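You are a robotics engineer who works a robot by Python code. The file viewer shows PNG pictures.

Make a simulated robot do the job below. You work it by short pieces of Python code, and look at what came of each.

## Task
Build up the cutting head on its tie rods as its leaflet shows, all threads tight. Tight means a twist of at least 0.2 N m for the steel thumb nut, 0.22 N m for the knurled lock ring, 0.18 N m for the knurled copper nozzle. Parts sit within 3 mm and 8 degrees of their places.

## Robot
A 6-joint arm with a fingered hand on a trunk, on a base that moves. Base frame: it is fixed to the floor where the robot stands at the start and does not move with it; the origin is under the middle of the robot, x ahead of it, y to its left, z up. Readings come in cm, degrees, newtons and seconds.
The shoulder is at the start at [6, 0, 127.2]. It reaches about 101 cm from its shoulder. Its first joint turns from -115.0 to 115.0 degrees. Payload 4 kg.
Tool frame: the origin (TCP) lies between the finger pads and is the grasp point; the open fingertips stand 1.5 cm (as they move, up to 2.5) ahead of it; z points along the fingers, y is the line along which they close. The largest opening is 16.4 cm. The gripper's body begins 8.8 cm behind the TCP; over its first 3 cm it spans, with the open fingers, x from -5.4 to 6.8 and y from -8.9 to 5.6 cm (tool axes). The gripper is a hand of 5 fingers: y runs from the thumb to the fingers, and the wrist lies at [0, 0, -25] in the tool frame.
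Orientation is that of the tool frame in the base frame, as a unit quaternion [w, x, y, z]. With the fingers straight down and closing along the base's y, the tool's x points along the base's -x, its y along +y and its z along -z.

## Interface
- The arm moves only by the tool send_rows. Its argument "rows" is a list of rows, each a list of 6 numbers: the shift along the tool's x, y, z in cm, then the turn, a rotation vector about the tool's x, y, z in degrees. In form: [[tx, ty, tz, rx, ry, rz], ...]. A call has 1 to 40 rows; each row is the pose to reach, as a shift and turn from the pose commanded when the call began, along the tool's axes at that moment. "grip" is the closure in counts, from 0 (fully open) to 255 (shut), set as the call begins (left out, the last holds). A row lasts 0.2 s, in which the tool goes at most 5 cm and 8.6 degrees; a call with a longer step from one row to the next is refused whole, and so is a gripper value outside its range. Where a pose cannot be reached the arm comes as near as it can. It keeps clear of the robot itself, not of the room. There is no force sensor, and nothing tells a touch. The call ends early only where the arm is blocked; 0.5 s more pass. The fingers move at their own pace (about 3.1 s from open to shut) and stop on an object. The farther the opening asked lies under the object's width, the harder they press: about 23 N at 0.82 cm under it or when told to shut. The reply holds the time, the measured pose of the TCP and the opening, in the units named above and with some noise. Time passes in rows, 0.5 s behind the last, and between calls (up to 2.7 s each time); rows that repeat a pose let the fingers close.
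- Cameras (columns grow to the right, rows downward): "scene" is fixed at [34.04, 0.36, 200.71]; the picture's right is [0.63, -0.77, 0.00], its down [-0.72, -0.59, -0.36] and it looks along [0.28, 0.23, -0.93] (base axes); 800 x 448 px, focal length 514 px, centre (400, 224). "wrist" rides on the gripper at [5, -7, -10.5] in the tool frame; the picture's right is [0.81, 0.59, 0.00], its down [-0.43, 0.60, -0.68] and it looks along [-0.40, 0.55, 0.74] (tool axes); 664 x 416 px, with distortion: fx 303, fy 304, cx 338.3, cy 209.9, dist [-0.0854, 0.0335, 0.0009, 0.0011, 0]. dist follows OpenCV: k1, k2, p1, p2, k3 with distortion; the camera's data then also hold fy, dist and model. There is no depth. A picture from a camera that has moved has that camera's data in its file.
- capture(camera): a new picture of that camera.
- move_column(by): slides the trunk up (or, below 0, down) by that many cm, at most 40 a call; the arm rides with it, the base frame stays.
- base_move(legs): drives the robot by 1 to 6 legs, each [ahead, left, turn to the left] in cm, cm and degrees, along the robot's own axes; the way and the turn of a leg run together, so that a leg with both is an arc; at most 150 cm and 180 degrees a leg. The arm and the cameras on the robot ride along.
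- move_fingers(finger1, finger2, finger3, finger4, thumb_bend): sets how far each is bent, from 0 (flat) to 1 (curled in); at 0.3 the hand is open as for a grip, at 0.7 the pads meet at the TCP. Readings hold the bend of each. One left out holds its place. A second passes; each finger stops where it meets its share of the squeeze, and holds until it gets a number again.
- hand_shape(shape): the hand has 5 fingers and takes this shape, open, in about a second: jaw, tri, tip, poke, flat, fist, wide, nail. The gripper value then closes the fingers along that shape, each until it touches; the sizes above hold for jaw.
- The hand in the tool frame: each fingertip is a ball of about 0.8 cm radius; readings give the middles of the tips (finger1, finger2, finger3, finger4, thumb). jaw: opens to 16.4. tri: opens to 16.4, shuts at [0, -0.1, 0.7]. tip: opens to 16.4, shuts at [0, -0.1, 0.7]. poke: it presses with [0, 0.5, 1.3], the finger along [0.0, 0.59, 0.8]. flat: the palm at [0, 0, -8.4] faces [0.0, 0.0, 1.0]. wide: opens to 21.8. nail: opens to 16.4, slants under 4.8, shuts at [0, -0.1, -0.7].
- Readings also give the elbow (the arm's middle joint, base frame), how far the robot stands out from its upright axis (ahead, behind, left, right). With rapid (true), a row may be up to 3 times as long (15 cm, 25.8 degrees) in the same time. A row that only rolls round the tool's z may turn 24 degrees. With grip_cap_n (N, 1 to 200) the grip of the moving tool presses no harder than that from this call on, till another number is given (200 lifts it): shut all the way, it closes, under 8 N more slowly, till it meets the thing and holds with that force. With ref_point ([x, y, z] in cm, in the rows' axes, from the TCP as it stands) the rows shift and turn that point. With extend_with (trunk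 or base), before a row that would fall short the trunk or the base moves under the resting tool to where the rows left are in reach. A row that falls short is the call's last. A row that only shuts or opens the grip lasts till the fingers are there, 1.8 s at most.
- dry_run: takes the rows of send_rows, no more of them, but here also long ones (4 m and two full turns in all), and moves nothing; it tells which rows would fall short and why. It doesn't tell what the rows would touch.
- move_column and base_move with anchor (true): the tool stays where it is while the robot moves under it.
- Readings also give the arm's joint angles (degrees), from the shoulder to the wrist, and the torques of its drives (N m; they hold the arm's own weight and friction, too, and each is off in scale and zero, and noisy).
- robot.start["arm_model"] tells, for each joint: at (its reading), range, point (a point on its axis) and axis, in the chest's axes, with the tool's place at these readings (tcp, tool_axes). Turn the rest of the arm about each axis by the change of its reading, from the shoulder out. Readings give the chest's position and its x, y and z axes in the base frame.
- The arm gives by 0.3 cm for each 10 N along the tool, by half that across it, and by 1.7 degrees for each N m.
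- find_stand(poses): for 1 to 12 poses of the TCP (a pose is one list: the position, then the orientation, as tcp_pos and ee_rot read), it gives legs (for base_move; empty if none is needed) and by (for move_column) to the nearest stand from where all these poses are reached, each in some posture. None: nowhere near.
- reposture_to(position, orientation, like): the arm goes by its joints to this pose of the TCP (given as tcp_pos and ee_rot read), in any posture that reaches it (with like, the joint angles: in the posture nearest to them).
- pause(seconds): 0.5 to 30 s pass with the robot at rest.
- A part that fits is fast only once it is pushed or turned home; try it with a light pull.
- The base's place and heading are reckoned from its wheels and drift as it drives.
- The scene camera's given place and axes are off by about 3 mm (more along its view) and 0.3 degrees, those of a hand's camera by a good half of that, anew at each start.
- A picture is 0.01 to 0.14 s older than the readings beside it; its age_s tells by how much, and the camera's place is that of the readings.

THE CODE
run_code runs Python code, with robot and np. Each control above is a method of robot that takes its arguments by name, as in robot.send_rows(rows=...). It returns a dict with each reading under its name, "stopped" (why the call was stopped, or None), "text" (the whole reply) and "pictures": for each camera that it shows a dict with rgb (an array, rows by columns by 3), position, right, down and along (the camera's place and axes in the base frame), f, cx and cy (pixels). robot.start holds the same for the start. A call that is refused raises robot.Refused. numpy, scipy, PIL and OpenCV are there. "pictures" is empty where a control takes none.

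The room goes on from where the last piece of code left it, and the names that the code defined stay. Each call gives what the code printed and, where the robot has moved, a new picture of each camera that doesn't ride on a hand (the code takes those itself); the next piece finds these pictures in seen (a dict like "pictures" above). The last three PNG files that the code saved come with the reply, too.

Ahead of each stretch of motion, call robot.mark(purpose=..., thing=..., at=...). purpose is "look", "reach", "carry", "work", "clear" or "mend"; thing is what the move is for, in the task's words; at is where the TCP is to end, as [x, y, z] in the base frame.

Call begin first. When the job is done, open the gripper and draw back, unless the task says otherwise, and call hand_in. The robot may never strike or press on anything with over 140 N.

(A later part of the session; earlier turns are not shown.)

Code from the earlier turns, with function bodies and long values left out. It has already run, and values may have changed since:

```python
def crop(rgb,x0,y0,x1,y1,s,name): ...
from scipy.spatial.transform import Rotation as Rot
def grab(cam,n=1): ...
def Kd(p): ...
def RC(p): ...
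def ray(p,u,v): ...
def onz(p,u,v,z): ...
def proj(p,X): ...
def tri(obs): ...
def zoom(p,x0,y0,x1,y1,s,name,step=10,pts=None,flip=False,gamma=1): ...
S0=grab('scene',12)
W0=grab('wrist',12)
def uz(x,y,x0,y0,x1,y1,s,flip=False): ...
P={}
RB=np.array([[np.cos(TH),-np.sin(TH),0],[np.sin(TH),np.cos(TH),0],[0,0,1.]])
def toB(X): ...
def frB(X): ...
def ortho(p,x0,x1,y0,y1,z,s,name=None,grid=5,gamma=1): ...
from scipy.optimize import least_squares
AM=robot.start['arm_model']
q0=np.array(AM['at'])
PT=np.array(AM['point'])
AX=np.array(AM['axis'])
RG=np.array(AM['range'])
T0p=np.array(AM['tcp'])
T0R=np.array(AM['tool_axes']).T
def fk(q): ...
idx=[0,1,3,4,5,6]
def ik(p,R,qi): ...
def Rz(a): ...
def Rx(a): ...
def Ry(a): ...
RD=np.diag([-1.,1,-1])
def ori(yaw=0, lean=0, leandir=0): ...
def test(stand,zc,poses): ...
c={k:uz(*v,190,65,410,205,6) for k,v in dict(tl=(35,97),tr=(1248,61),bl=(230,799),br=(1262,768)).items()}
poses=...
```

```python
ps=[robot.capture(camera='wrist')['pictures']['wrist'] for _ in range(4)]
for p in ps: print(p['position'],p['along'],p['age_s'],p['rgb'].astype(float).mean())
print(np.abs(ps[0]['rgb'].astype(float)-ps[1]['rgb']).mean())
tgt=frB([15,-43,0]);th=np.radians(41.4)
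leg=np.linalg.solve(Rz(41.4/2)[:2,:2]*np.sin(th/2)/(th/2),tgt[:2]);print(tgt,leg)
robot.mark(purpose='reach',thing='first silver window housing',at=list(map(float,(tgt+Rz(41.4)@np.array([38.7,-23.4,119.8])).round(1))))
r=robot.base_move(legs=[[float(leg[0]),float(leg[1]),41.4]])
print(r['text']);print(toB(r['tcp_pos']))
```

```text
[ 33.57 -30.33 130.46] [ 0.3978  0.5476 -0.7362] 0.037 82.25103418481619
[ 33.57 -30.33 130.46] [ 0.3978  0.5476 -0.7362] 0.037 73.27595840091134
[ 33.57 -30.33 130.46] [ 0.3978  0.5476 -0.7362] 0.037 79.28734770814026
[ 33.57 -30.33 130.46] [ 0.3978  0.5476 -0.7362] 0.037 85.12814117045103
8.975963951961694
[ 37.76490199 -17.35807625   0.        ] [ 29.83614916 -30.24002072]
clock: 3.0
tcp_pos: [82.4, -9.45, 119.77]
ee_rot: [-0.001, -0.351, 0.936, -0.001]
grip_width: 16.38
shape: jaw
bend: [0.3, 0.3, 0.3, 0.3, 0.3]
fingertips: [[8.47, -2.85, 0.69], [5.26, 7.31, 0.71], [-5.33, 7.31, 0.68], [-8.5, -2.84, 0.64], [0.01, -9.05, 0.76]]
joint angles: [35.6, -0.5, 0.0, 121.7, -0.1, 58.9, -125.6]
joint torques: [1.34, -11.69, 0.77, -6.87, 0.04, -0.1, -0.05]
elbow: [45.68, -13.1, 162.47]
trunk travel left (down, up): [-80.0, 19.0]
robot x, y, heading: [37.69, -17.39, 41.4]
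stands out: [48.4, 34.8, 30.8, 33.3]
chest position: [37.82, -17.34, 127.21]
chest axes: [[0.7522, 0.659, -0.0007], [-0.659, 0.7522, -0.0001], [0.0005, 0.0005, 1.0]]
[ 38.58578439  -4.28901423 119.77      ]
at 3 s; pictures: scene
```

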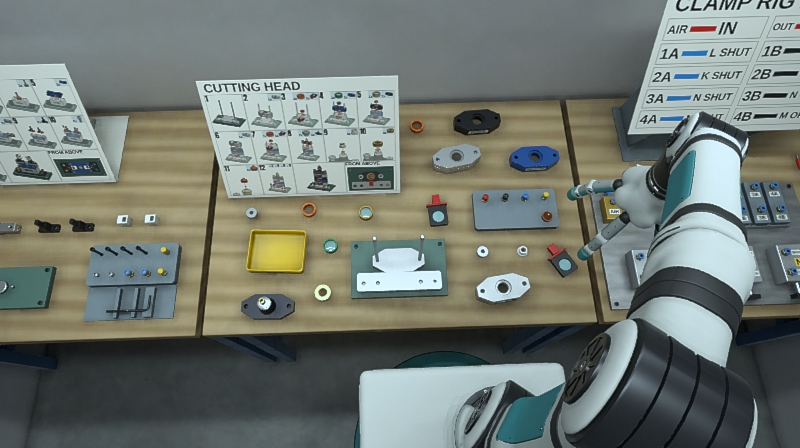

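```python
last=r
S1=grab('scene',8);W1=grab('wrist',8)
zoom(S1,550,130,720,280,7,'a.png',step=20)
zoom(W1,0,0,664,416,2,'b.png',step=40,flip=True)
def q2R(q): return Rot.from_quat([q[1],q[2],q[3],q[0]]).as_matrix()
Rm=q2R(r['ee_rot'])
print(Rm.T@(W1['position']-r['tcp_pos']), RC(W1)@Rm)
print(proj(S1,np.array(r['fingertips'])@Rm.T+r['tcp_pos']))
print(proj(W1,[P['rodL'],P['rodR'],P['m1'],P['m4'],P['h1L'],P['h1R']]))
```

```text
[  5.16816716  -6.86098507 -10.65869749] [[ 8.09803735e-01  5.86700860e-01  1.06321708e-04]
 [-4.31303873e-01  5.95437261e-01 -6.77813718e-01]
 [-3.97737200e-01  5.48850224e-01  7.35233672e-01]]
[[651.89485062 271.33394894]
 [587.08113682 254.54495974]
 [577.31372722 196.2818369 ]
 [632.07035206 178.08491163]
 [677.66453212 222.38125596]]
[[465.44020368 302.31474092]
 [443.43559146 275.58825832]
 [472.32701861 233.92052175]
 [441.92739812 184.35698568]
 [431.7793005  133.97918584]
 [393.24428121  89.41185159]]
at 3 s; pictures: a.png, b.png
```

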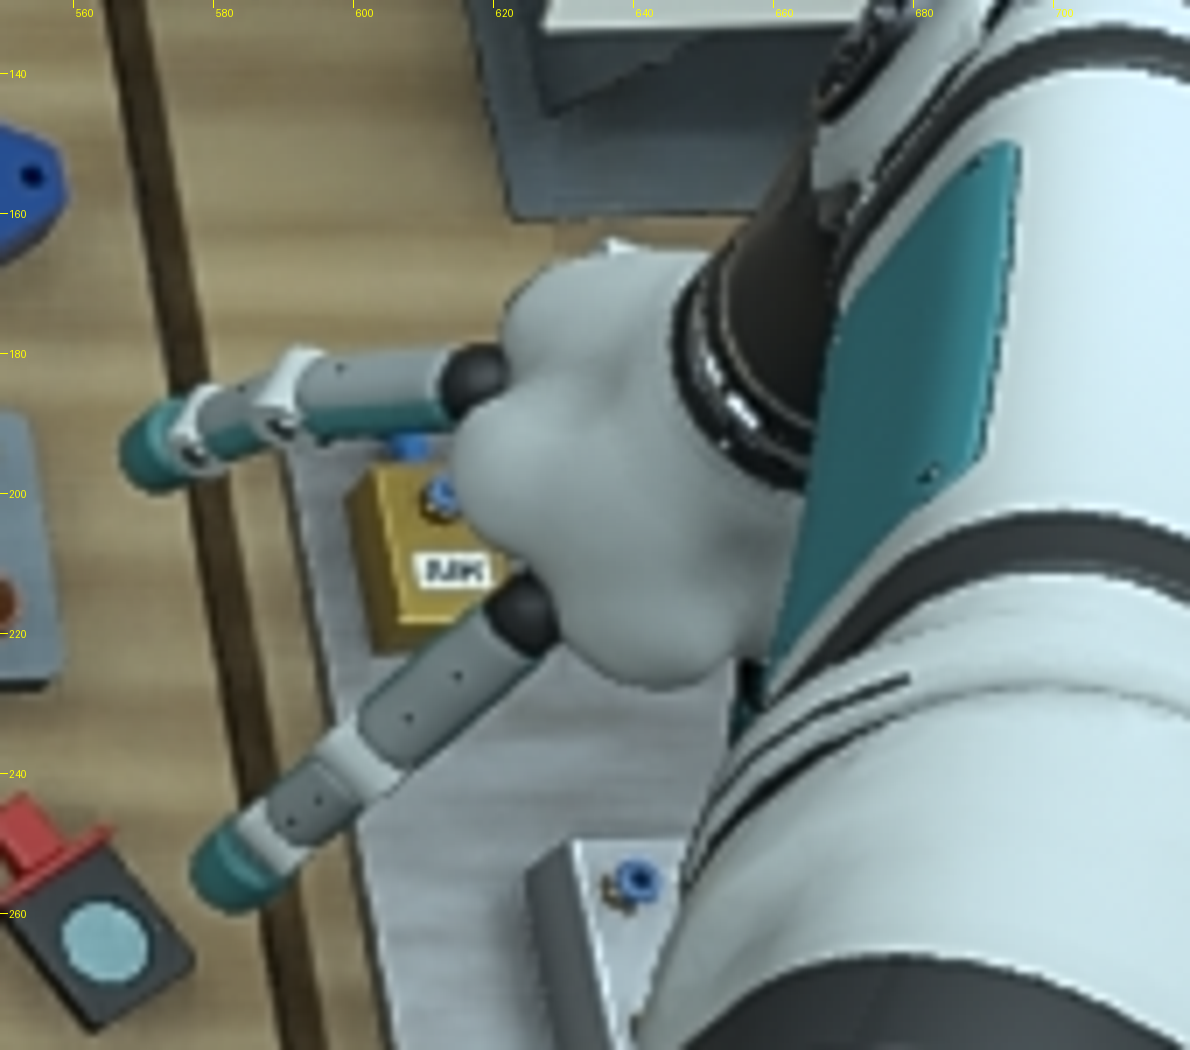

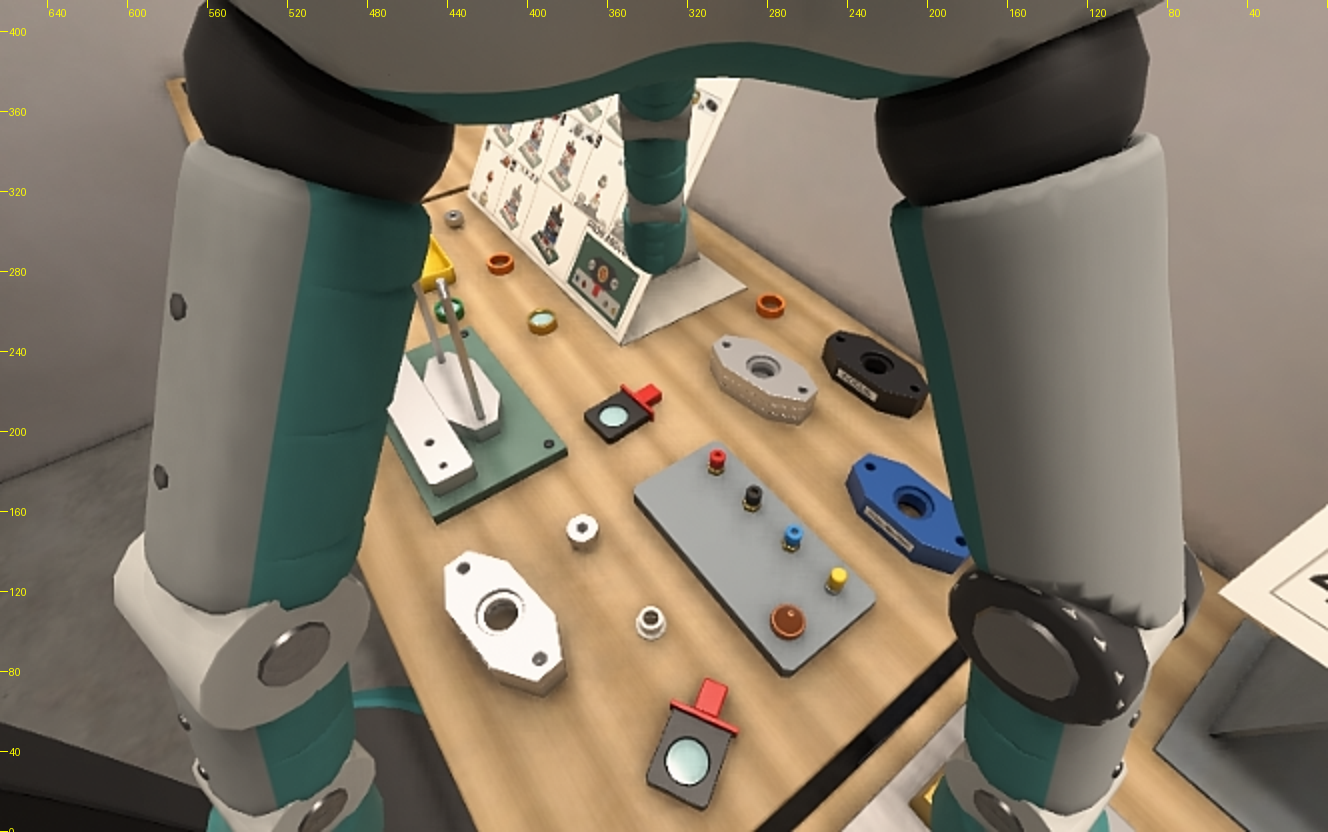

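```python
from scipy.ndimage import uniform_filter1d
def PR(v):
    v=np.array(v,float); return v[:3],Rot.from_rotvec(np.radians([v[4],v[5],0])).as_matrix()@Rz(v[3])@RD
def toV(p,R,yawnear=0):
    z=-R[:,2];ax=np.cross([0,0,1.],z);n=np.linalg.norm(ax);rv=ax/n*np.arctan2(n,z[2]) if n>1e-9 else np.zeros(3)
    M=Rot.from_rotvec(-rv).as_matrix()@R@RD;y=np.degrees(np.arctan2(M[1,0],M[0,0]));y=(y-yawnear+180)%360-180+yawnear
    return np.r_[p,y,np.degrees(rv[:2])]
def meas(r): return toB(r['tcp_pos']),RB.T@q2R(r['ee_rot'])
CMD=toV(*meas(last),90); print(CMD)
def plan(wps,v=4.0,w=8.0,acc=0.34,rnd=2.0,start=None):
    W=np.array([CMD if start is None else start]+[list(x) for x in wps],float)
    def dist(d): return np.maximum(np.linalg.norm(d[...,:3],axis=-1)/v,np.linalg.norm(d[...,3:],axis=-1)/w)
    s=np.r_[0,np.cumsum(np.maximum(dist(np.diff(W,axis=0)),1e-6))];ds=0.02
    n=max(int(s[-1]/ds),5);ss=np.linspace(0,s[-1],n);D=np.stack([np.interp(ss,s,W[:,i]) for i in range(6)],1)
    k=min(int(rnd/v/ds),n//3)
    if k>1 and len(wps)>1:
        E=np.r_[2*D[0]-D[k:0:-1],D,2*D[-1]-D[-2:-k-2:-1]];D=uniform_filter1d(E,2*k+1,axis=0)[k:-k]
    s=np.r_[0,np.cumsum(np.maximum(dist(np.diff(D,axis=0)),1e-9))];L=s[-1]
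    N=1
    while True:
        i=np.arange(1,N+1);st=np.minimum(1,np.minimum(i,N+1-i)*acc)
        if st.sum()>=L: break
        N+=1
    t=np.cumsum(st)/st.sum()*L
    out=np.stack([np.interp(t,s,D[:,i]) for i in range(6)],1);out[-1]=W[-1]
    return out
def torows(V,base=None):
    p0,R0=PR(CMD if base is None else base);rows=[];prev=np.zeros(3)
    for x in V:
        p,R=PR(x);rv=Rot.from_matrix(R0.T@R).as_rotvec();a=np.linalg.norm(rv)
        if a>1e-6:
            c=[rv/a*(a+k*2*np.pi) for k in (-1,0,1)];rv=min(c,key=lambda u:np.linalg.norm(u-prev))
        prev=rv;rows.append([round(float(u),4) for u in np.r_[R0.T@(p-p0),np.degrees(rv)]])
    return rows
LOG=[]
def show(r):
    m=toV(*meas(r),CMD[3]);print('t',r['clock'],'meas',m.round(2),'d',(m-CMD).round(2),'w',r['grip_width'],'q',r['joint angles'],'tq',r['joint torques'],'chest z',r['chest position'][2],'STOP '+str(r['stopped']) if r['stopped'] else '')
def send(V,quiet=False,**kw):
    global CMD,last
    V=np.atleast_2d(np.array(V,float))
    for i in range(0,len(V),40):
        r=robot.send_rows(rows=torows(V[i:i+40]),**kw);CMD=V[i:i+40][-1].copy();last=r;LOG.append((CMD.copy(),r))
        if r['stopped']: print(r['text']);break
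    if not quiet or r['stopped']: show(r)
    return r
def go(wps,v=4.0,w=8.0,acc=0.34,rnd=2.0,hold=0,**kw):
    V=plan(wps,v,w,acc,rnd)
    if hold: V=np.r_[V,[V[-1]]*hold]
    return send(V,**kw)
def dry(wps,**kw):
    V=plan(wps,**kw);print(len(V),'rows');print(robot.dry_run(rows=torows(V[::max(1,-(-len(V)//39))].tolist()+[V[-1]]))['text'])
def mark(purpose,thing,at): robot.mark(purpose=purpose,thing=thing,at=[round(float(x),1) for x in frB(np.array(at,float)[:3])])
def fingers(**kw):
    global last
    r=robot.move_fingers(**kw);last=r;tips(r);return r
def tips(r):
    T=np.array(r['fingertips']);dirs=np.array([[.951,-.309],[.588,.809],[-.588,.809],[-.951,-.309],[0,-1]])
    print('bend',r['bend'],'r',(T[:,:2]*dirs).sum(1).round(2),'z',T[:,2],'lat',(T[:,0]*dirs[:,1]-T[:,1]*dirs[:,0]).round(2),'w',r['grip_width'])
WP={}
def wrist(name,n=6,fn='a.png'):
    p=grab('wrist',n);p['cmd']=CMD.copy();p['r']=last;WP[name]=p
    if fn: zoom(p,0,0,664,416,2,fn,step=40,flip=True)
    return p
W1['cmd']=CMD.copy();W1['r']=last;WP['W1']=W1
t=[15.85,23.15,99,9.9,5,0.9]
dry([t])
mark('reach','first silver window housing',[15.85,23.15,88.2])
go([t])
wrist('B0')
```

```text
[ 3.85857844e+01 -4.28901423e+00  1.19770000e+02  8.97120904e+01
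 -1.47918215e-01 -6.63407329e-02]
13 rows
every row is in reach
fingertips at the last pose, as now bent (base frame): [[79.4, 28.9, 98.3], [88.2, 34.8, 99.2], [96.5, 28.2, 99.2], [92.7, 18.3, 98.3], [82.2, 18.8, 97.7]]
t 6.5 meas [15.79 22.94 99.14 10.13  4.98  0.96] d [-0.06 -0.21  0.14  0.23 -0.02  0.06] w 16.38 q [1.1, 42.3, 0.0, 93.9, 1.8, 38.6, -12.6] tq [1.31, -24.53, 0.73, -5.54, 0.18, -0.23, -0.06] chest z 127.12
at 7 s; pictures: scene, a.png
```

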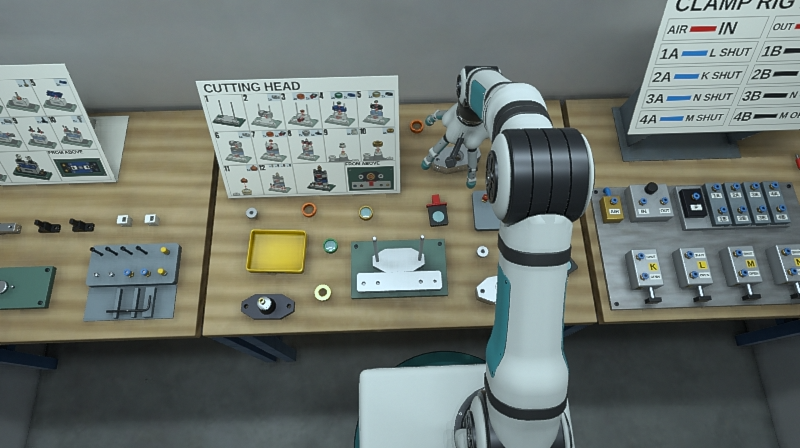

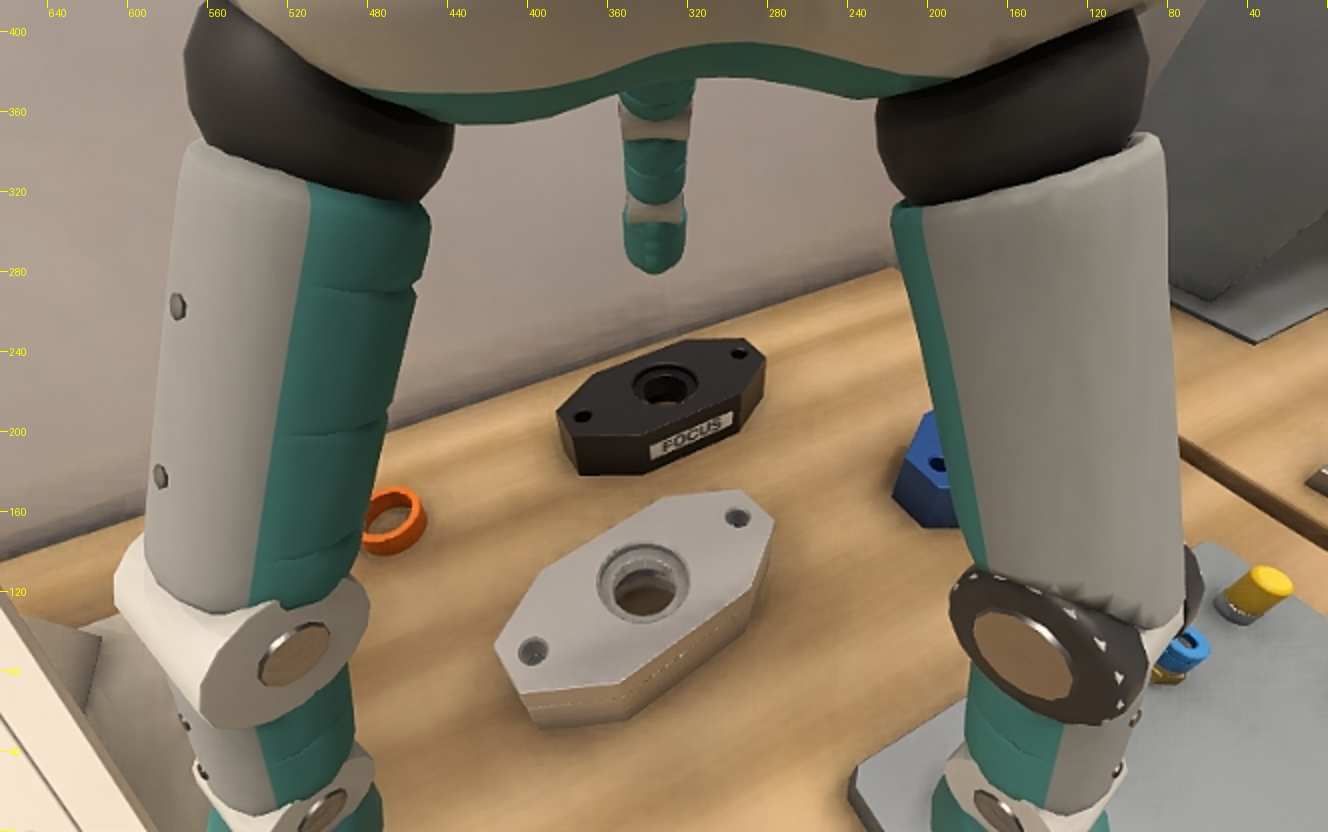

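```python
B0=WP['B0']
zoom(B0,260,40,470,260,5,'a.png',step=10,flip=True)
zoom(W1,170,180,330,290,8,'b.png',step=10,flip=True)
def F(x,y): return uz(x,y,0,0,664,416,2,True)
for n,a,b in [('BL',(533,651),(727,346)),('BR',(737,517),(803,390)),('kL',(582,416),(841,341)),('kR',(738,354),(914,387))]:
    X,e=tri([(B0,*F(*a)),(W1,*F(*b))]);print(n,toB(X).round(2),e)
ortho(B0,7,24,19,33,88.2,70,'c.png',grid=1)
```

```text
BL [11.45 25.37 88.28] [0.063, 0.063]
BR [20.89 26.92 88.52] [0.042, 0.042]
kL [17.62 36.5  87.72] [0.114, 0.114]
kR [27.   36.67 88.1 ] [0.021, 0.021]
at 7 s; pictures: a.png, b.png, c.png
```

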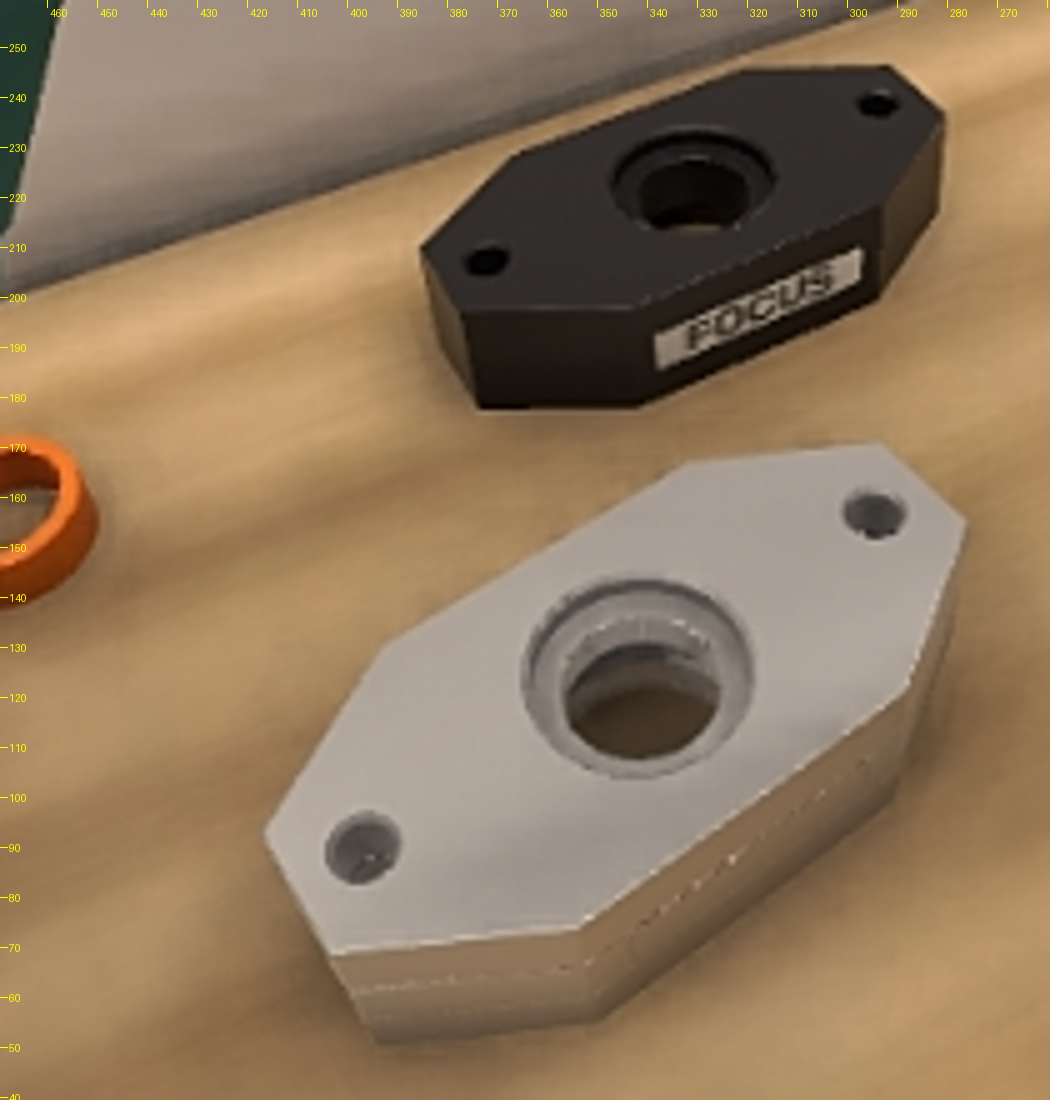

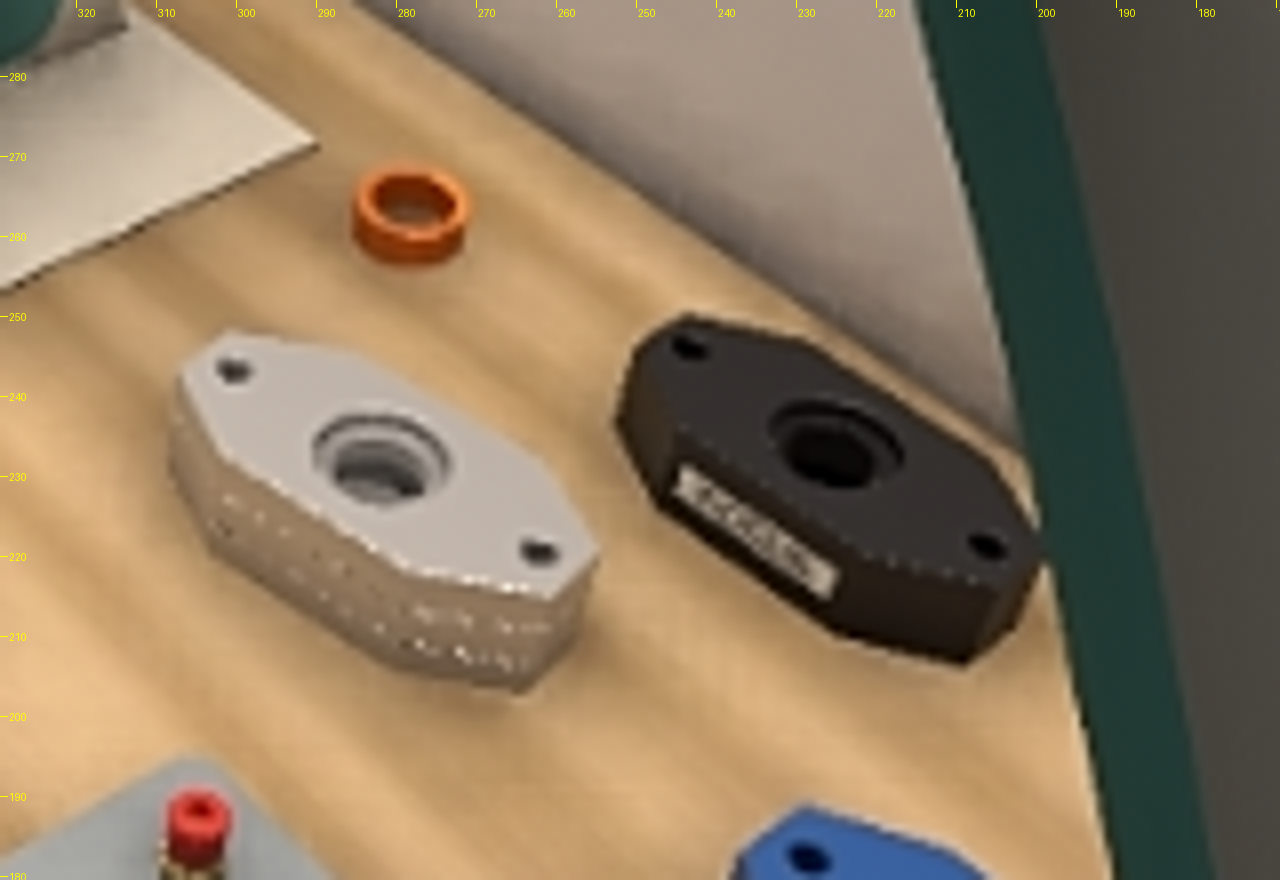

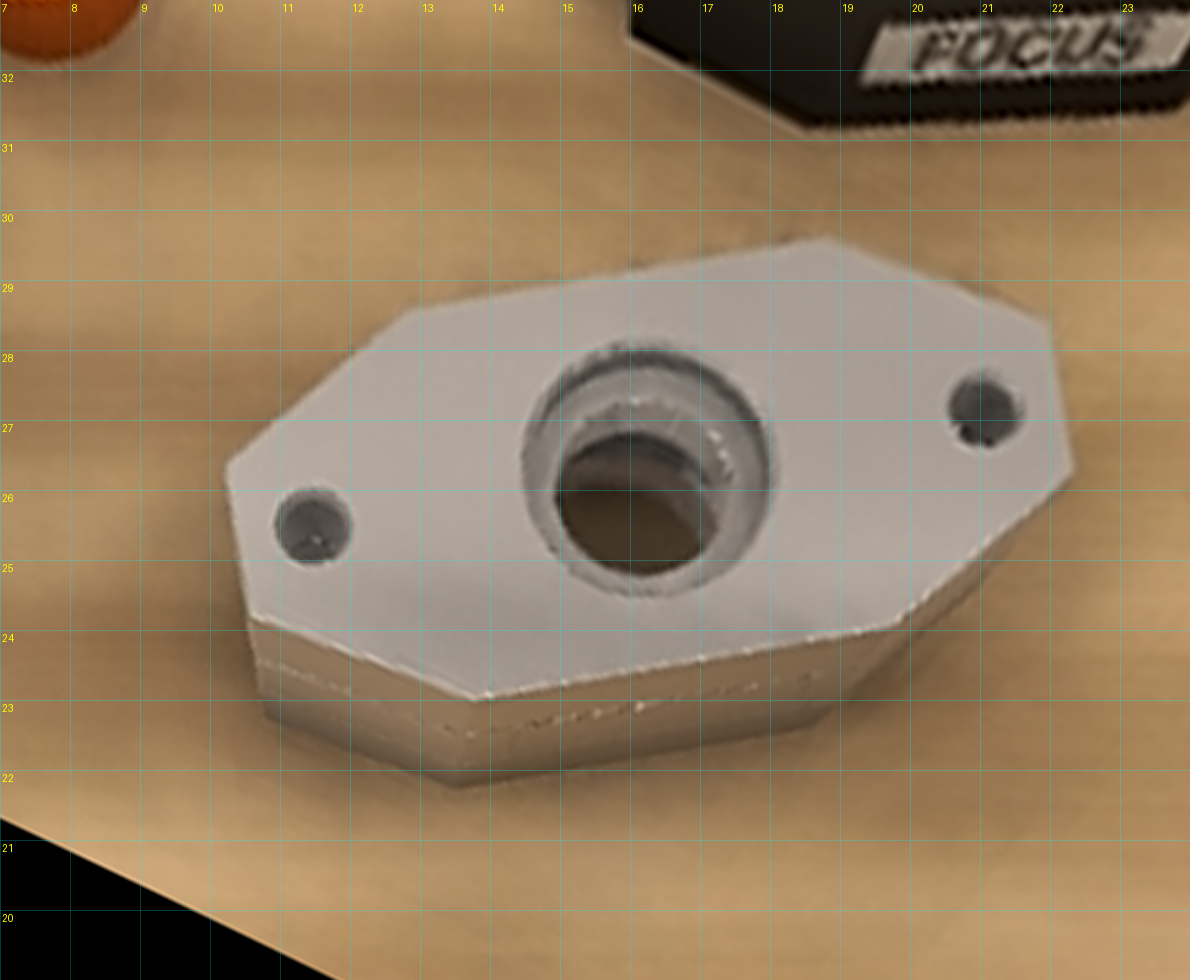

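```python
r=fingers(finger1=0.0,finger4=0.15,finger2=0.32,finger3=0.32,thumb_bend=0.63)
show(r)
wrist('B1')
```

```text
bend [0.09, 0.32, 0.32, 0.15, 0.63] r [11.65  8.54  8.56 10.86  2.93] z [-1.02  0.59  0.58 -0.44  1.15] lat [ 0.01  0.08 -0.02 -0.08  0.02] w 9.69
t 7.8 meas [15.79 22.93 99.11 10.13  4.98  0.96] d [-0.06 -0.22  0.11  0.23 -0.02  0.06] w 9.69 q [1.0, 42.4, 0.0, 93.9, 1.8, 38.6, -12.6] tq [1.31, -24.48, 0.65, -5.83, 0.08, -0.19, -0.01] chest z 127.12
at 8 s; pictures: scene, a.png
```

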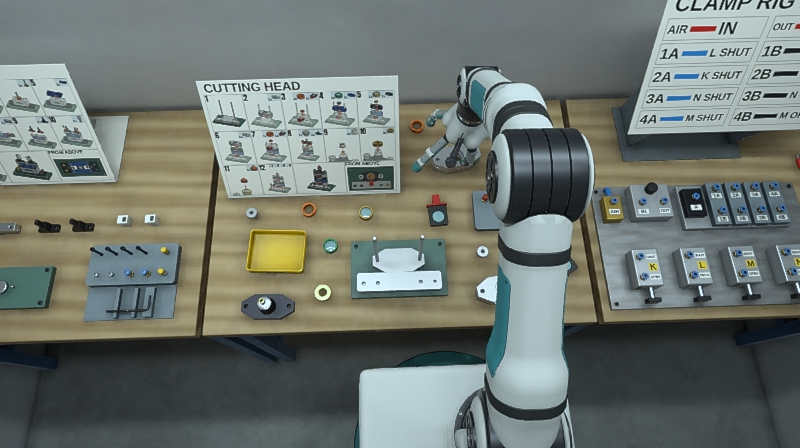

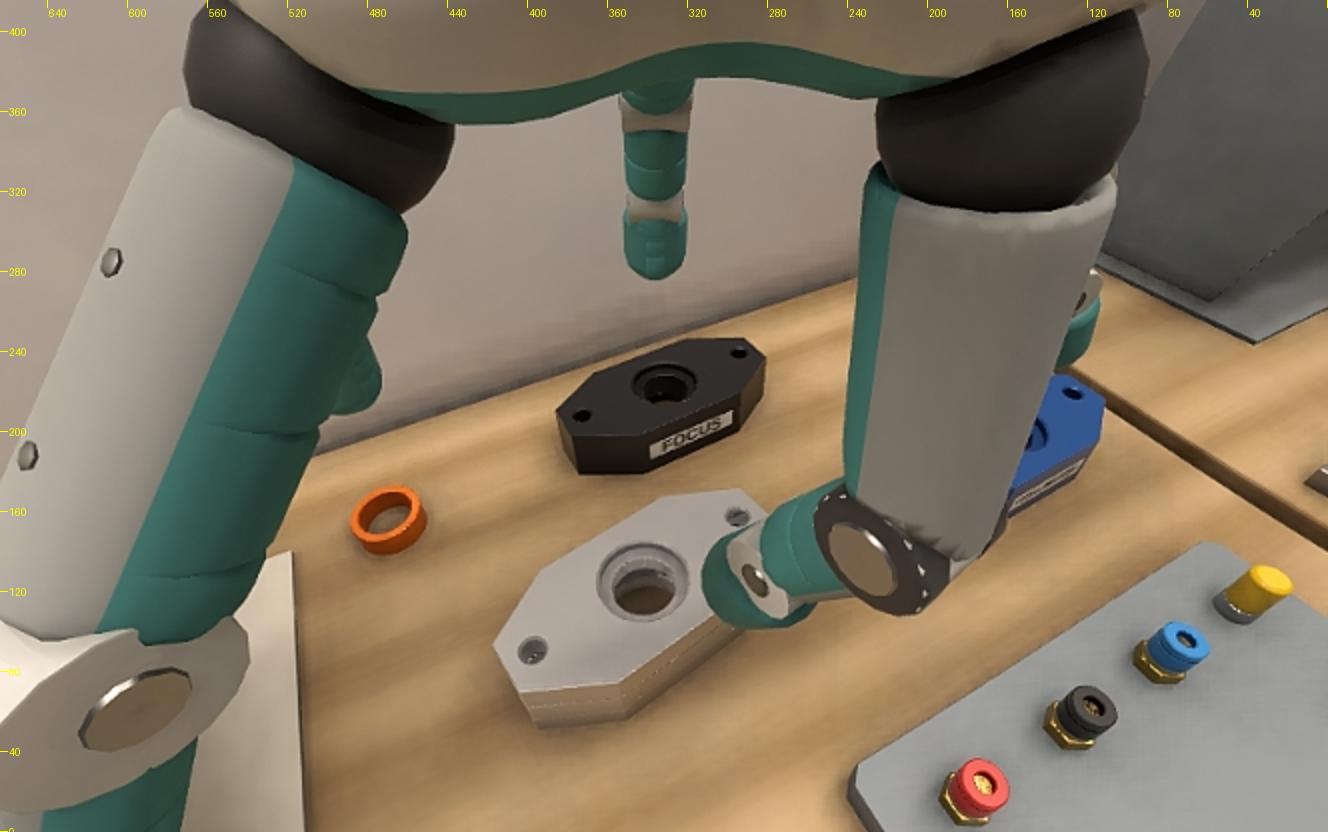

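```python
def sync():
    global CMD
    CMD=toV(*meas(last),CMD[3])
def at(G,yaw,lean=0,ldir=None,g=(0,0,0)):
    # ldir: yaw of the frame in which the hand leans toward -Y (default: the hand's own yaw, i.e. toward the thumb)
    a=np.radians(yaw if ldir is None else ldir);v=np.r_[0,0,0,yaw,lean*np.cos(a),lean*np.sin(a)]
    v[:3]=np.array(G,float)-PR(v)[1]@np.array(g,float);return v
def up(v,dz,dx=0,dy=0): v=np.array(v,float).copy();v[:3]+=[dx,dy,dz];return v
sync()
gH=(0,2.7,0.95)
t=at([16.2,26.15,87.2],9.6,7.5,g=gH);print(t)
go([up(t,5),t],v=3)
tips(last)
p=wrist('B2')
ortho(p,8,24,20,32,88.45,70,'b.png',grid=1)
```

```text
[16.66710275 23.38832271 87.7894519   9.6         7.39497028  1.2507656 ]
t 9.4 meas [16.74 23.51 87.89  9.62  7.19  0.99] d [ 0.07  0.12  0.1   0.02 -0.2  -0.26] w 9.7 q [2.1, 55.3, 0.0, 90.7, 2.9, 26.7, -14.4] tq [1.47, -26.15, 0.71, -4.67, 0.16, -0.33, -0.06] chest z 127.12 
bend [0.08, 0.32, 0.32, 0.15, 0.63] r [11.65  8.54  8.56 10.86  2.22] z [-1.02  0.59  0.58 -0.44  0.71] lat [ 0.01  0.08 -0.02 -0.08  0.01] w 9.7
at 9 s; pictures: scene, a.png, b.png
```

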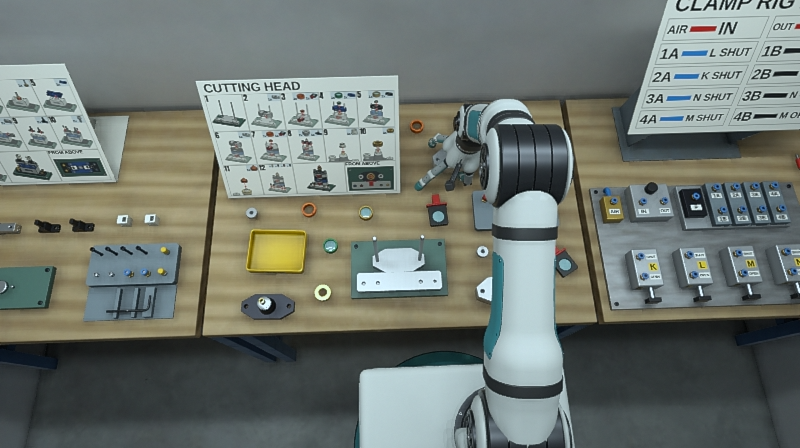

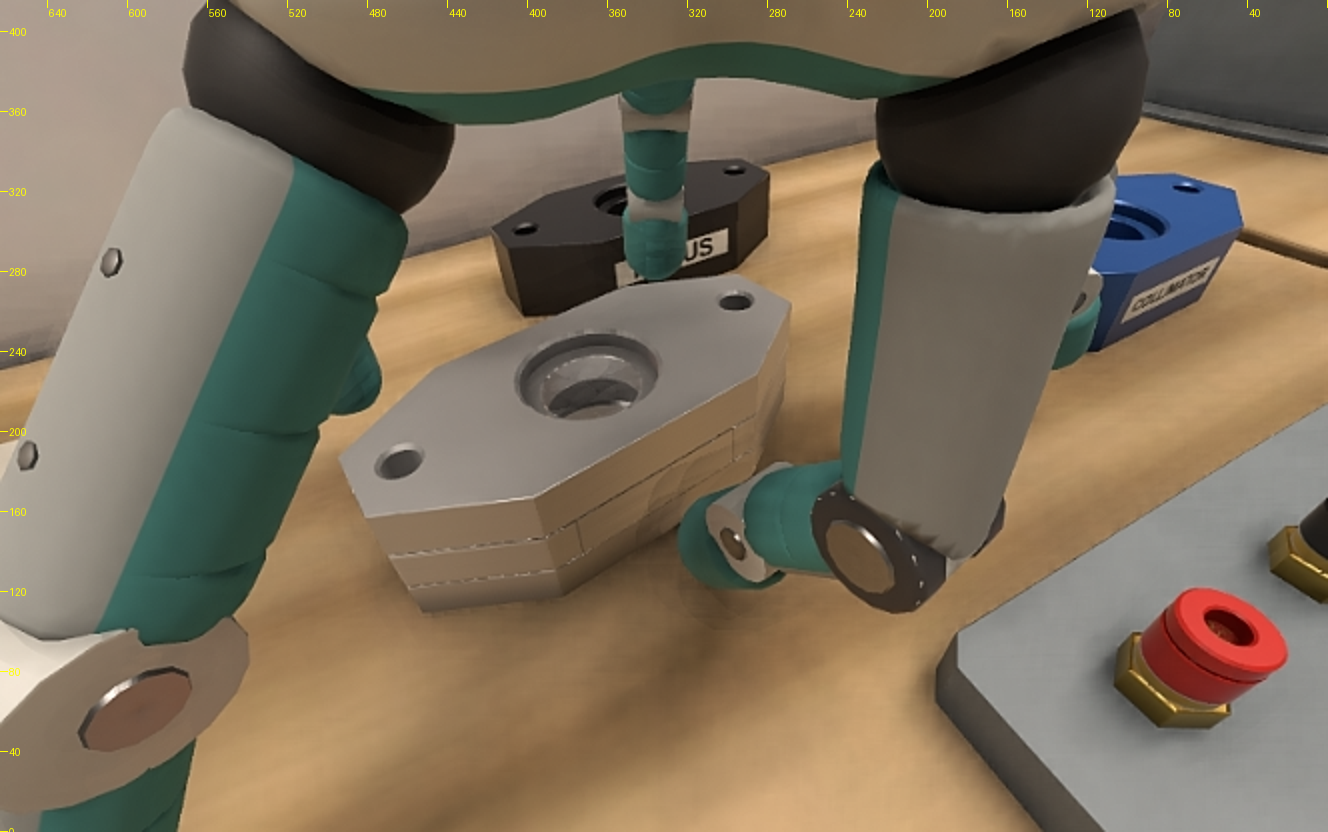

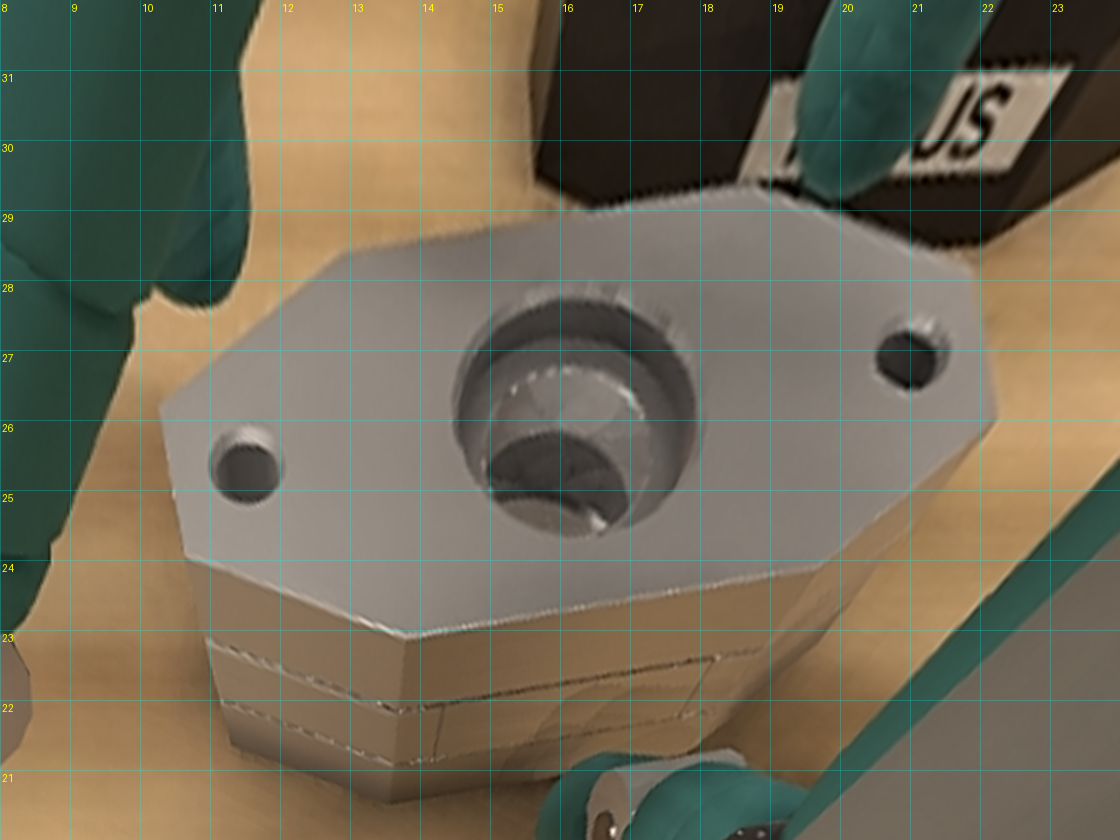

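```python
sync()
gH=(0,2.7,0.65)
t=at([16.27,26.13,86.95],9.5,7.5,g=gH);print(t)
go([t],v=2)
r=fingers(finger2=0.5,finger3=0.5,thumb_bend=0.8);show(r)
p=wrist('B3')
ortho(p,8,24,20,32,88.45,70,'b.png',grid=1)
```

```text
[16.7258191  23.4061325  87.24201844  9.5         7.39714201  1.23785704]
t 9.9 meas [16.66 23.25 87.38  9.48  7.84  1.47] d [-0.07 -0.15  0.14 -0.02  0.45  0.23] w 9.7 q [2.2, 55.6, 0.0, 91.1, 4.1, 25.5, -15.5] tq [1.43, -26.32, 0.78, -4.59, 0.19, -0.34, -0.06] chest z 127.12 
bend [0.08, 0.39, 0.39, 0.15, 0.72] r [11.65  7.11  7.11 10.86  0.2 ] z [-1.02  1.    1.02 -0.44  0.38] lat [ 0.01 -0.11  0.17 -0.08 -0.04] w 10.12
t 11.2 meas [16.68 23.21 87.37  9.48  7.64  1.36] d [-0.05 -0.19  0.13 -0.02  0.25  0.12] w 10.12 q [2.2, 55.7, 0.0, 91.0, 4.0, 25.7, -15.5] tq [1.16, -27.36, 0.73, -5.83, 0.09, -0.61, 0.02] chest z 127.12
at 11 s; pictures: scene, a.png, b.png
```

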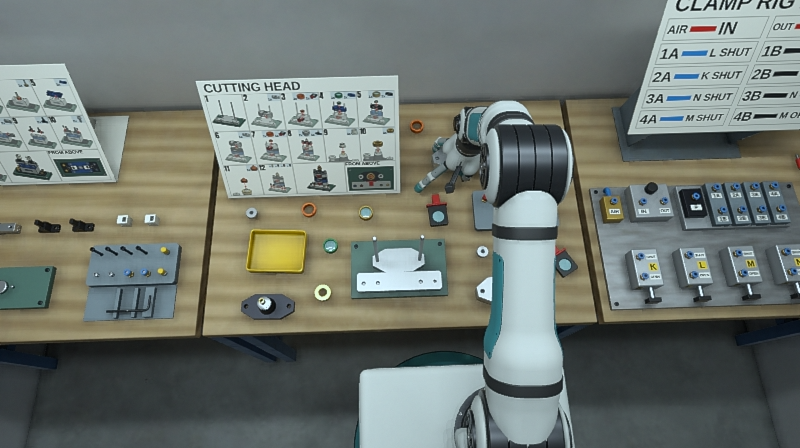

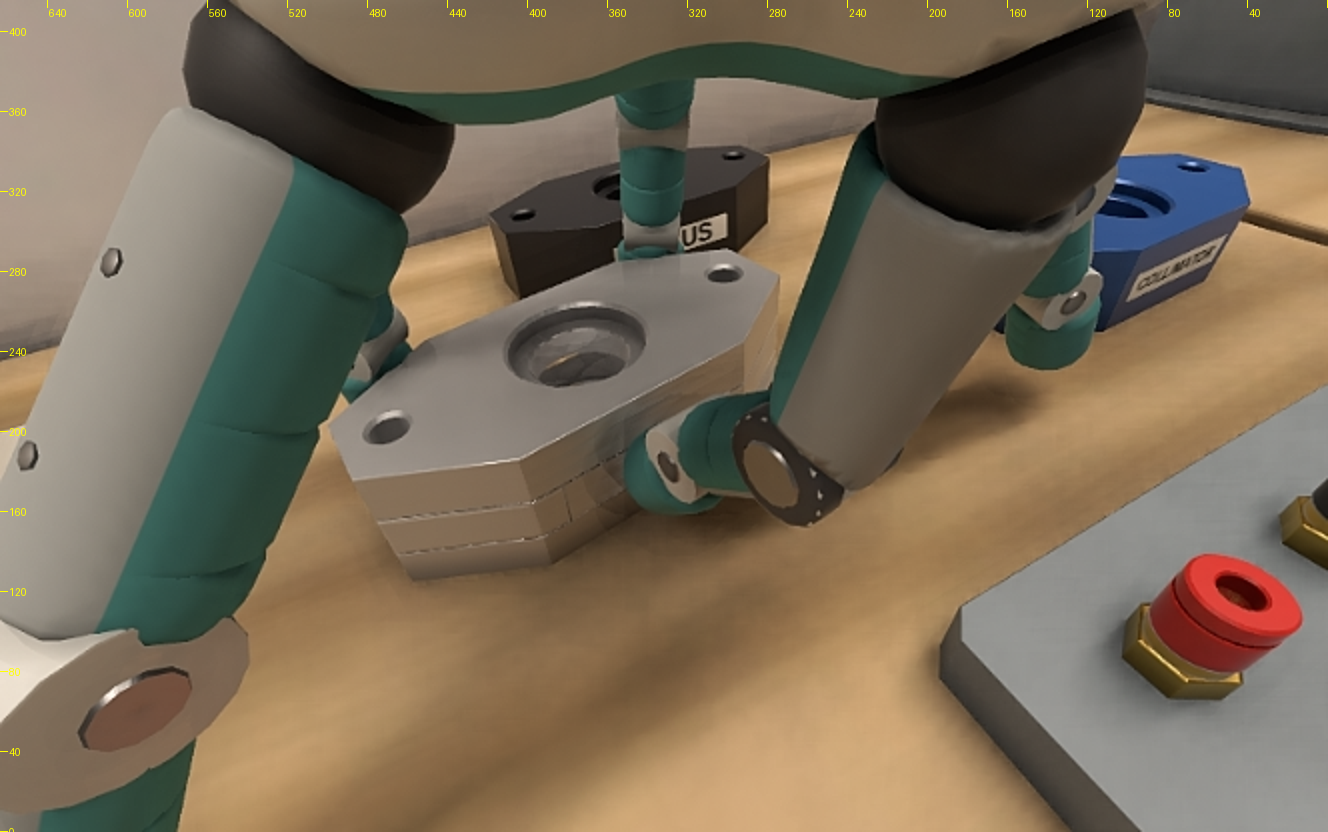

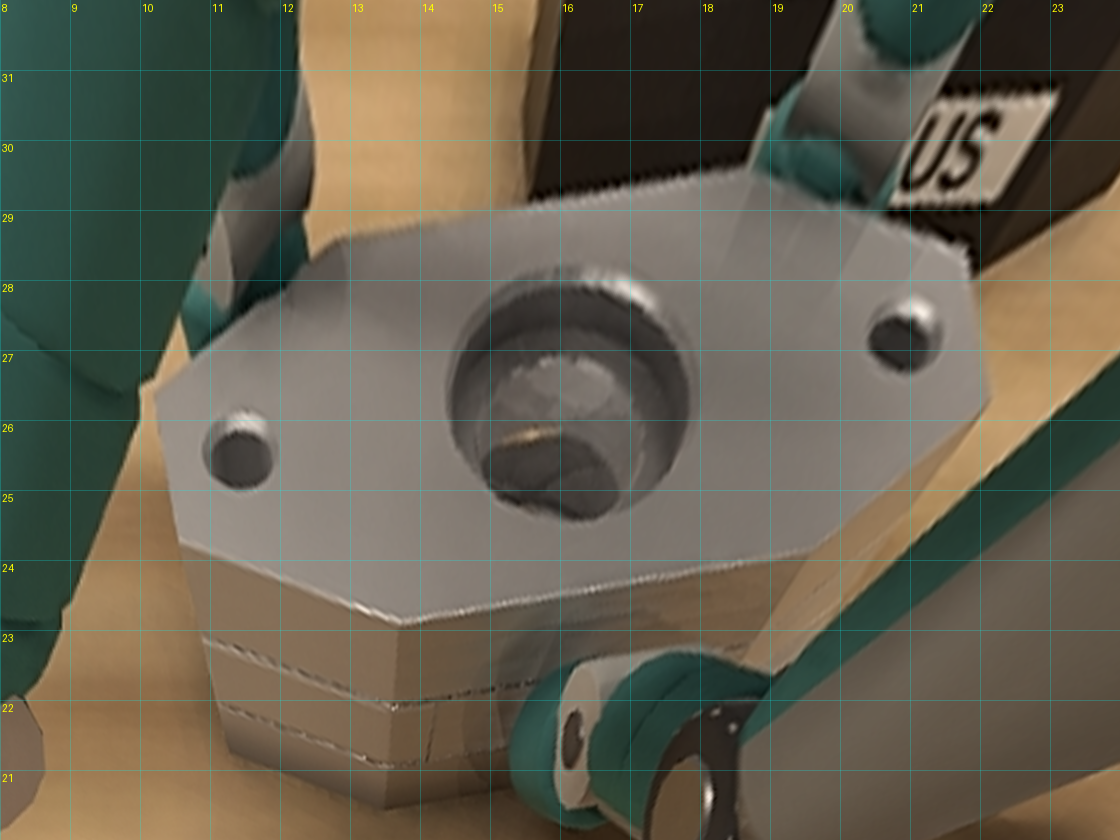

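```python
from scipy.ndimage import map_coordinates, gaussian_filter
def camB(p):
    # camera centre and rotation (rows: right, down, along) in bench axes, with the hand-eye correction
    C=toB(p['position']);R=RC(p)@RB
    return C+R.T@HE[:3],Rot.from_rotvec(np.radians(HE[3:])).as_matrix()@R
HE=np.zeros(6)
def pj(p,X):
    C,R=camB(p) if 'dist' in p else (toB(p['position']),RC(p)@RB)
    K,d=Kd(p);Xc=(np.atleast_2d(X)-C)@R.T;x=Xc[:,0]/Xc[:,2];y=Xc[:,1]/Xc[:,2];r2=x*x+y*y;k=1+d[0]*r2+d[1]*r2*r2
    return np.c_[K[0,0]*(x*k+2*d[2]*x*y+d[3]*(r2+2*x*x))+K[0,2],K[1,1]*(y*k+d[2]*(r2+2*y*y)+2*d[3]*x*y)+K[1,2]]
def seg(a,b,n=10,t0=.1,t1=.9):
    a=np.array(a,float);b=np.array(b,float);t=np.linspace(t0,t1,n)[:,None];return np.c_[a+(b-a)*t,np.tile((b-a)/np.linalg.norm(b-a),(n,1))]
def arc(c,r,a0=0,a1=360,n=24):
    t=np.radians(np.linspace(a0,a1,n,endpoint=(a1-a0<360)));return np.c_[c[0]+r*np.cos(t),c[1]+r*np.sin(t),np.full(n,c[2]),-np.sin(t),np.cos(t),0*t]
def pose6(x): return np.array(x[:3],float),Rot.from_rotvec(np.radians([x[4],x[5],0])).as_matrix()@Rz(x[3])
def place(E,x):
    t,R=pose6(x);return np.c_[E[:,:3]@R.T+t,E[:,3:]@R.T]
def findedges(p,E,rng=3,sig=0.6):
    if 'g' not in p: p['g']=np.stack([gaussian_filter(np.sqrt(p['rgb'][...,c].astype(float))*16,sig) for c in range(3)])
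    u=pj(p,E[:,:3]);t=pj(p,E[:,:3]+E[:,3:]*.01)-u;t/=np.linalg.norm(t,axis=1)[:,None];n=np.c_[-t[:,1],t[:,0]]
    s=np.arange(-rng-.5,rng+.51,.25);G=0
    for c in range(3):
        pr=0
        for o in(-1,0,1):
            Q=u[:,None]+n[:,None]*s[None,:,None]+t[:,None]*o
            pr=pr+map_coordinates(p['g'][c],[Q[...,1],Q[...,0]],order=3 if 0 else 1,mode='nearest')/3
        G=G+(pr[:,4:]-pr[:,:-4])**2
    G=np.sqrt(G);s=s[2:-2];Gw=G*np.exp(-(s/rng)**2*.5)
    k=Gw.argmax(1);ok=(k>0)&(k<len(s)-1);d=np.zeros(len(u))
    for i in range(len(u)):
        lo=max(k[i]-3,0);hi=min(k[i]+4,len(s));w=np.maximum(G[i,lo:hi]-.6*G[i,k[i]],0);d[i]=(w*s[lo:hi]).sum()/max(w.sum(),1e-9)
    wt=np.clip(G[np.arange(len(u)),k]/10,0,1)*ok
    return u+n*d[:,None],n,wt
def efit(views,x0,free,rngs=(5,3,2,1.5),prior=None):
    # views: list of (picture, function x-> edge samples in bench axes)
    x=np.array(x0,float);free=list(free)
    for rng in rngs:
        obs=[findedges(p,f(x),rng) for p,f in views]
        def res(y):
            z=x.copy();z[free]=y
            o=[((pj(p,f(z)[:,:3])-q)*n).sum(1)*w for (p,f),(q,n,w) in zip(views,obs)]
            if prior: o.append(prior(z))
            return np.concatenate(o)
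        s=least_squares(res,x[free],loss='cauchy',f_scale=.5,diff_step=None,x_scale='jac');x[free]=s.x
    sd=np.sqrt(np.diag(np.linalg.pinv(s.jac.T@s.jac)))*.3
    print('fit',x.round(2),'med',np.median(abs(s.fun)).round(2),'in',(abs(s.fun)<.7).mean().round(2),'sd',sd.round(2));return x
def over(p,E,name,s=5,m=25,gamma=1):
    u=pj(p,E[:,:3]);H,W=p['rgb'].shape[:2];x0,y0=np.maximum(u.min(0)-m,0).astype(int);x1,y1=np.minimum(u.max(0)+m,[W,H]).astype(int)
    s=max(2,min(s,1400//(x1-x0),1000//(y1-y0)))
    zoom(p,x0,y0,x1,y1,s,name,step=20,pts=u,flip='dist' in p,gamma=gamma)
def hous(d,top=(0,1,2,3,4,5,6,7),bot=(),vert=(),holes=(-1,1),cb=False):
    L,W,a,e,H,rh=d
    c=np.array([[-L,-e],[-a,-W],[a,-W],[L,-e],[L,e],[a,W],[-a,W],[-L,e]]);E=[]
    def rg(i): return (i,.1,.9) if np.isscalar(i) else i
    for i,t0,t1 in map(rg,top): E.append(seg([*c[i],0],[*c[(i+1)%8],0],12,t0,t1))
    for i,t0,t1 in map(rg,bot): E.append(seg([*c[i],-H],[*c[(i+1)%8],-H],10,t0,t1))
    for i in vert: E.append(seg([*c[i],0],[*c[i],-H],10))
    for h in holes: E.append(arc([4.8*h,0,0],rh,n=16))
    return np.concatenate(E)
B2=WP['B2'];B3=WP['B3']
x=efit([(B2,lambda x:place(hous(x[6:],bot=(0,7,(1,.1,.5)),vert=(0,1,7)),x)),(B0,lambda x:place(hous(x[6:],bot=(0,1),vert=(0,1,2)),x))],[16.27,26.13,88.45,9.5,0,0,5.85,2.8,3.0,1.05,3.4,.53],range(12))
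HD=x[6:].copy();xB2=x[:6].copy()
over(B2,place(hous(HD,bot=(0,7,1),vert=(0,1,7)),x),'a.png')
fB=lambda x:place(hous(HD,top=(0,1,2,3,(4,.1,.35),5,(6,.7,.9),7),bot=(0,7,(1,.1,.35)),vert=(0,1,7)),x)
xB3=efit([(B3,fB)],xB2+[-.05,.2,0,0,0,0],range(6))
over(B3,fB(xB3),'b.png')
```

```text
fit [ 1.626e+01  2.617e+01  8.841e+01  9.820e+00  1.400e-01 -4.000e-02
  5.930e+00  2.810e+00  2.990e+00  1.090e+00  3.570e+00  4.800e-01] med 0.21 in 0.89 sd [0.01 0.01 0.01 0.07 0.11 0.08 0.01 0.01 0.01 0.01 0.02 0.01]
fit [16.18 26.38 88.42  9.77  0.14 -0.1 ] med 0.11 in 0.89 sd [0.   0.01 0.   0.06 0.06 0.05]
at 11 s; pictures: a.png, b.png
```

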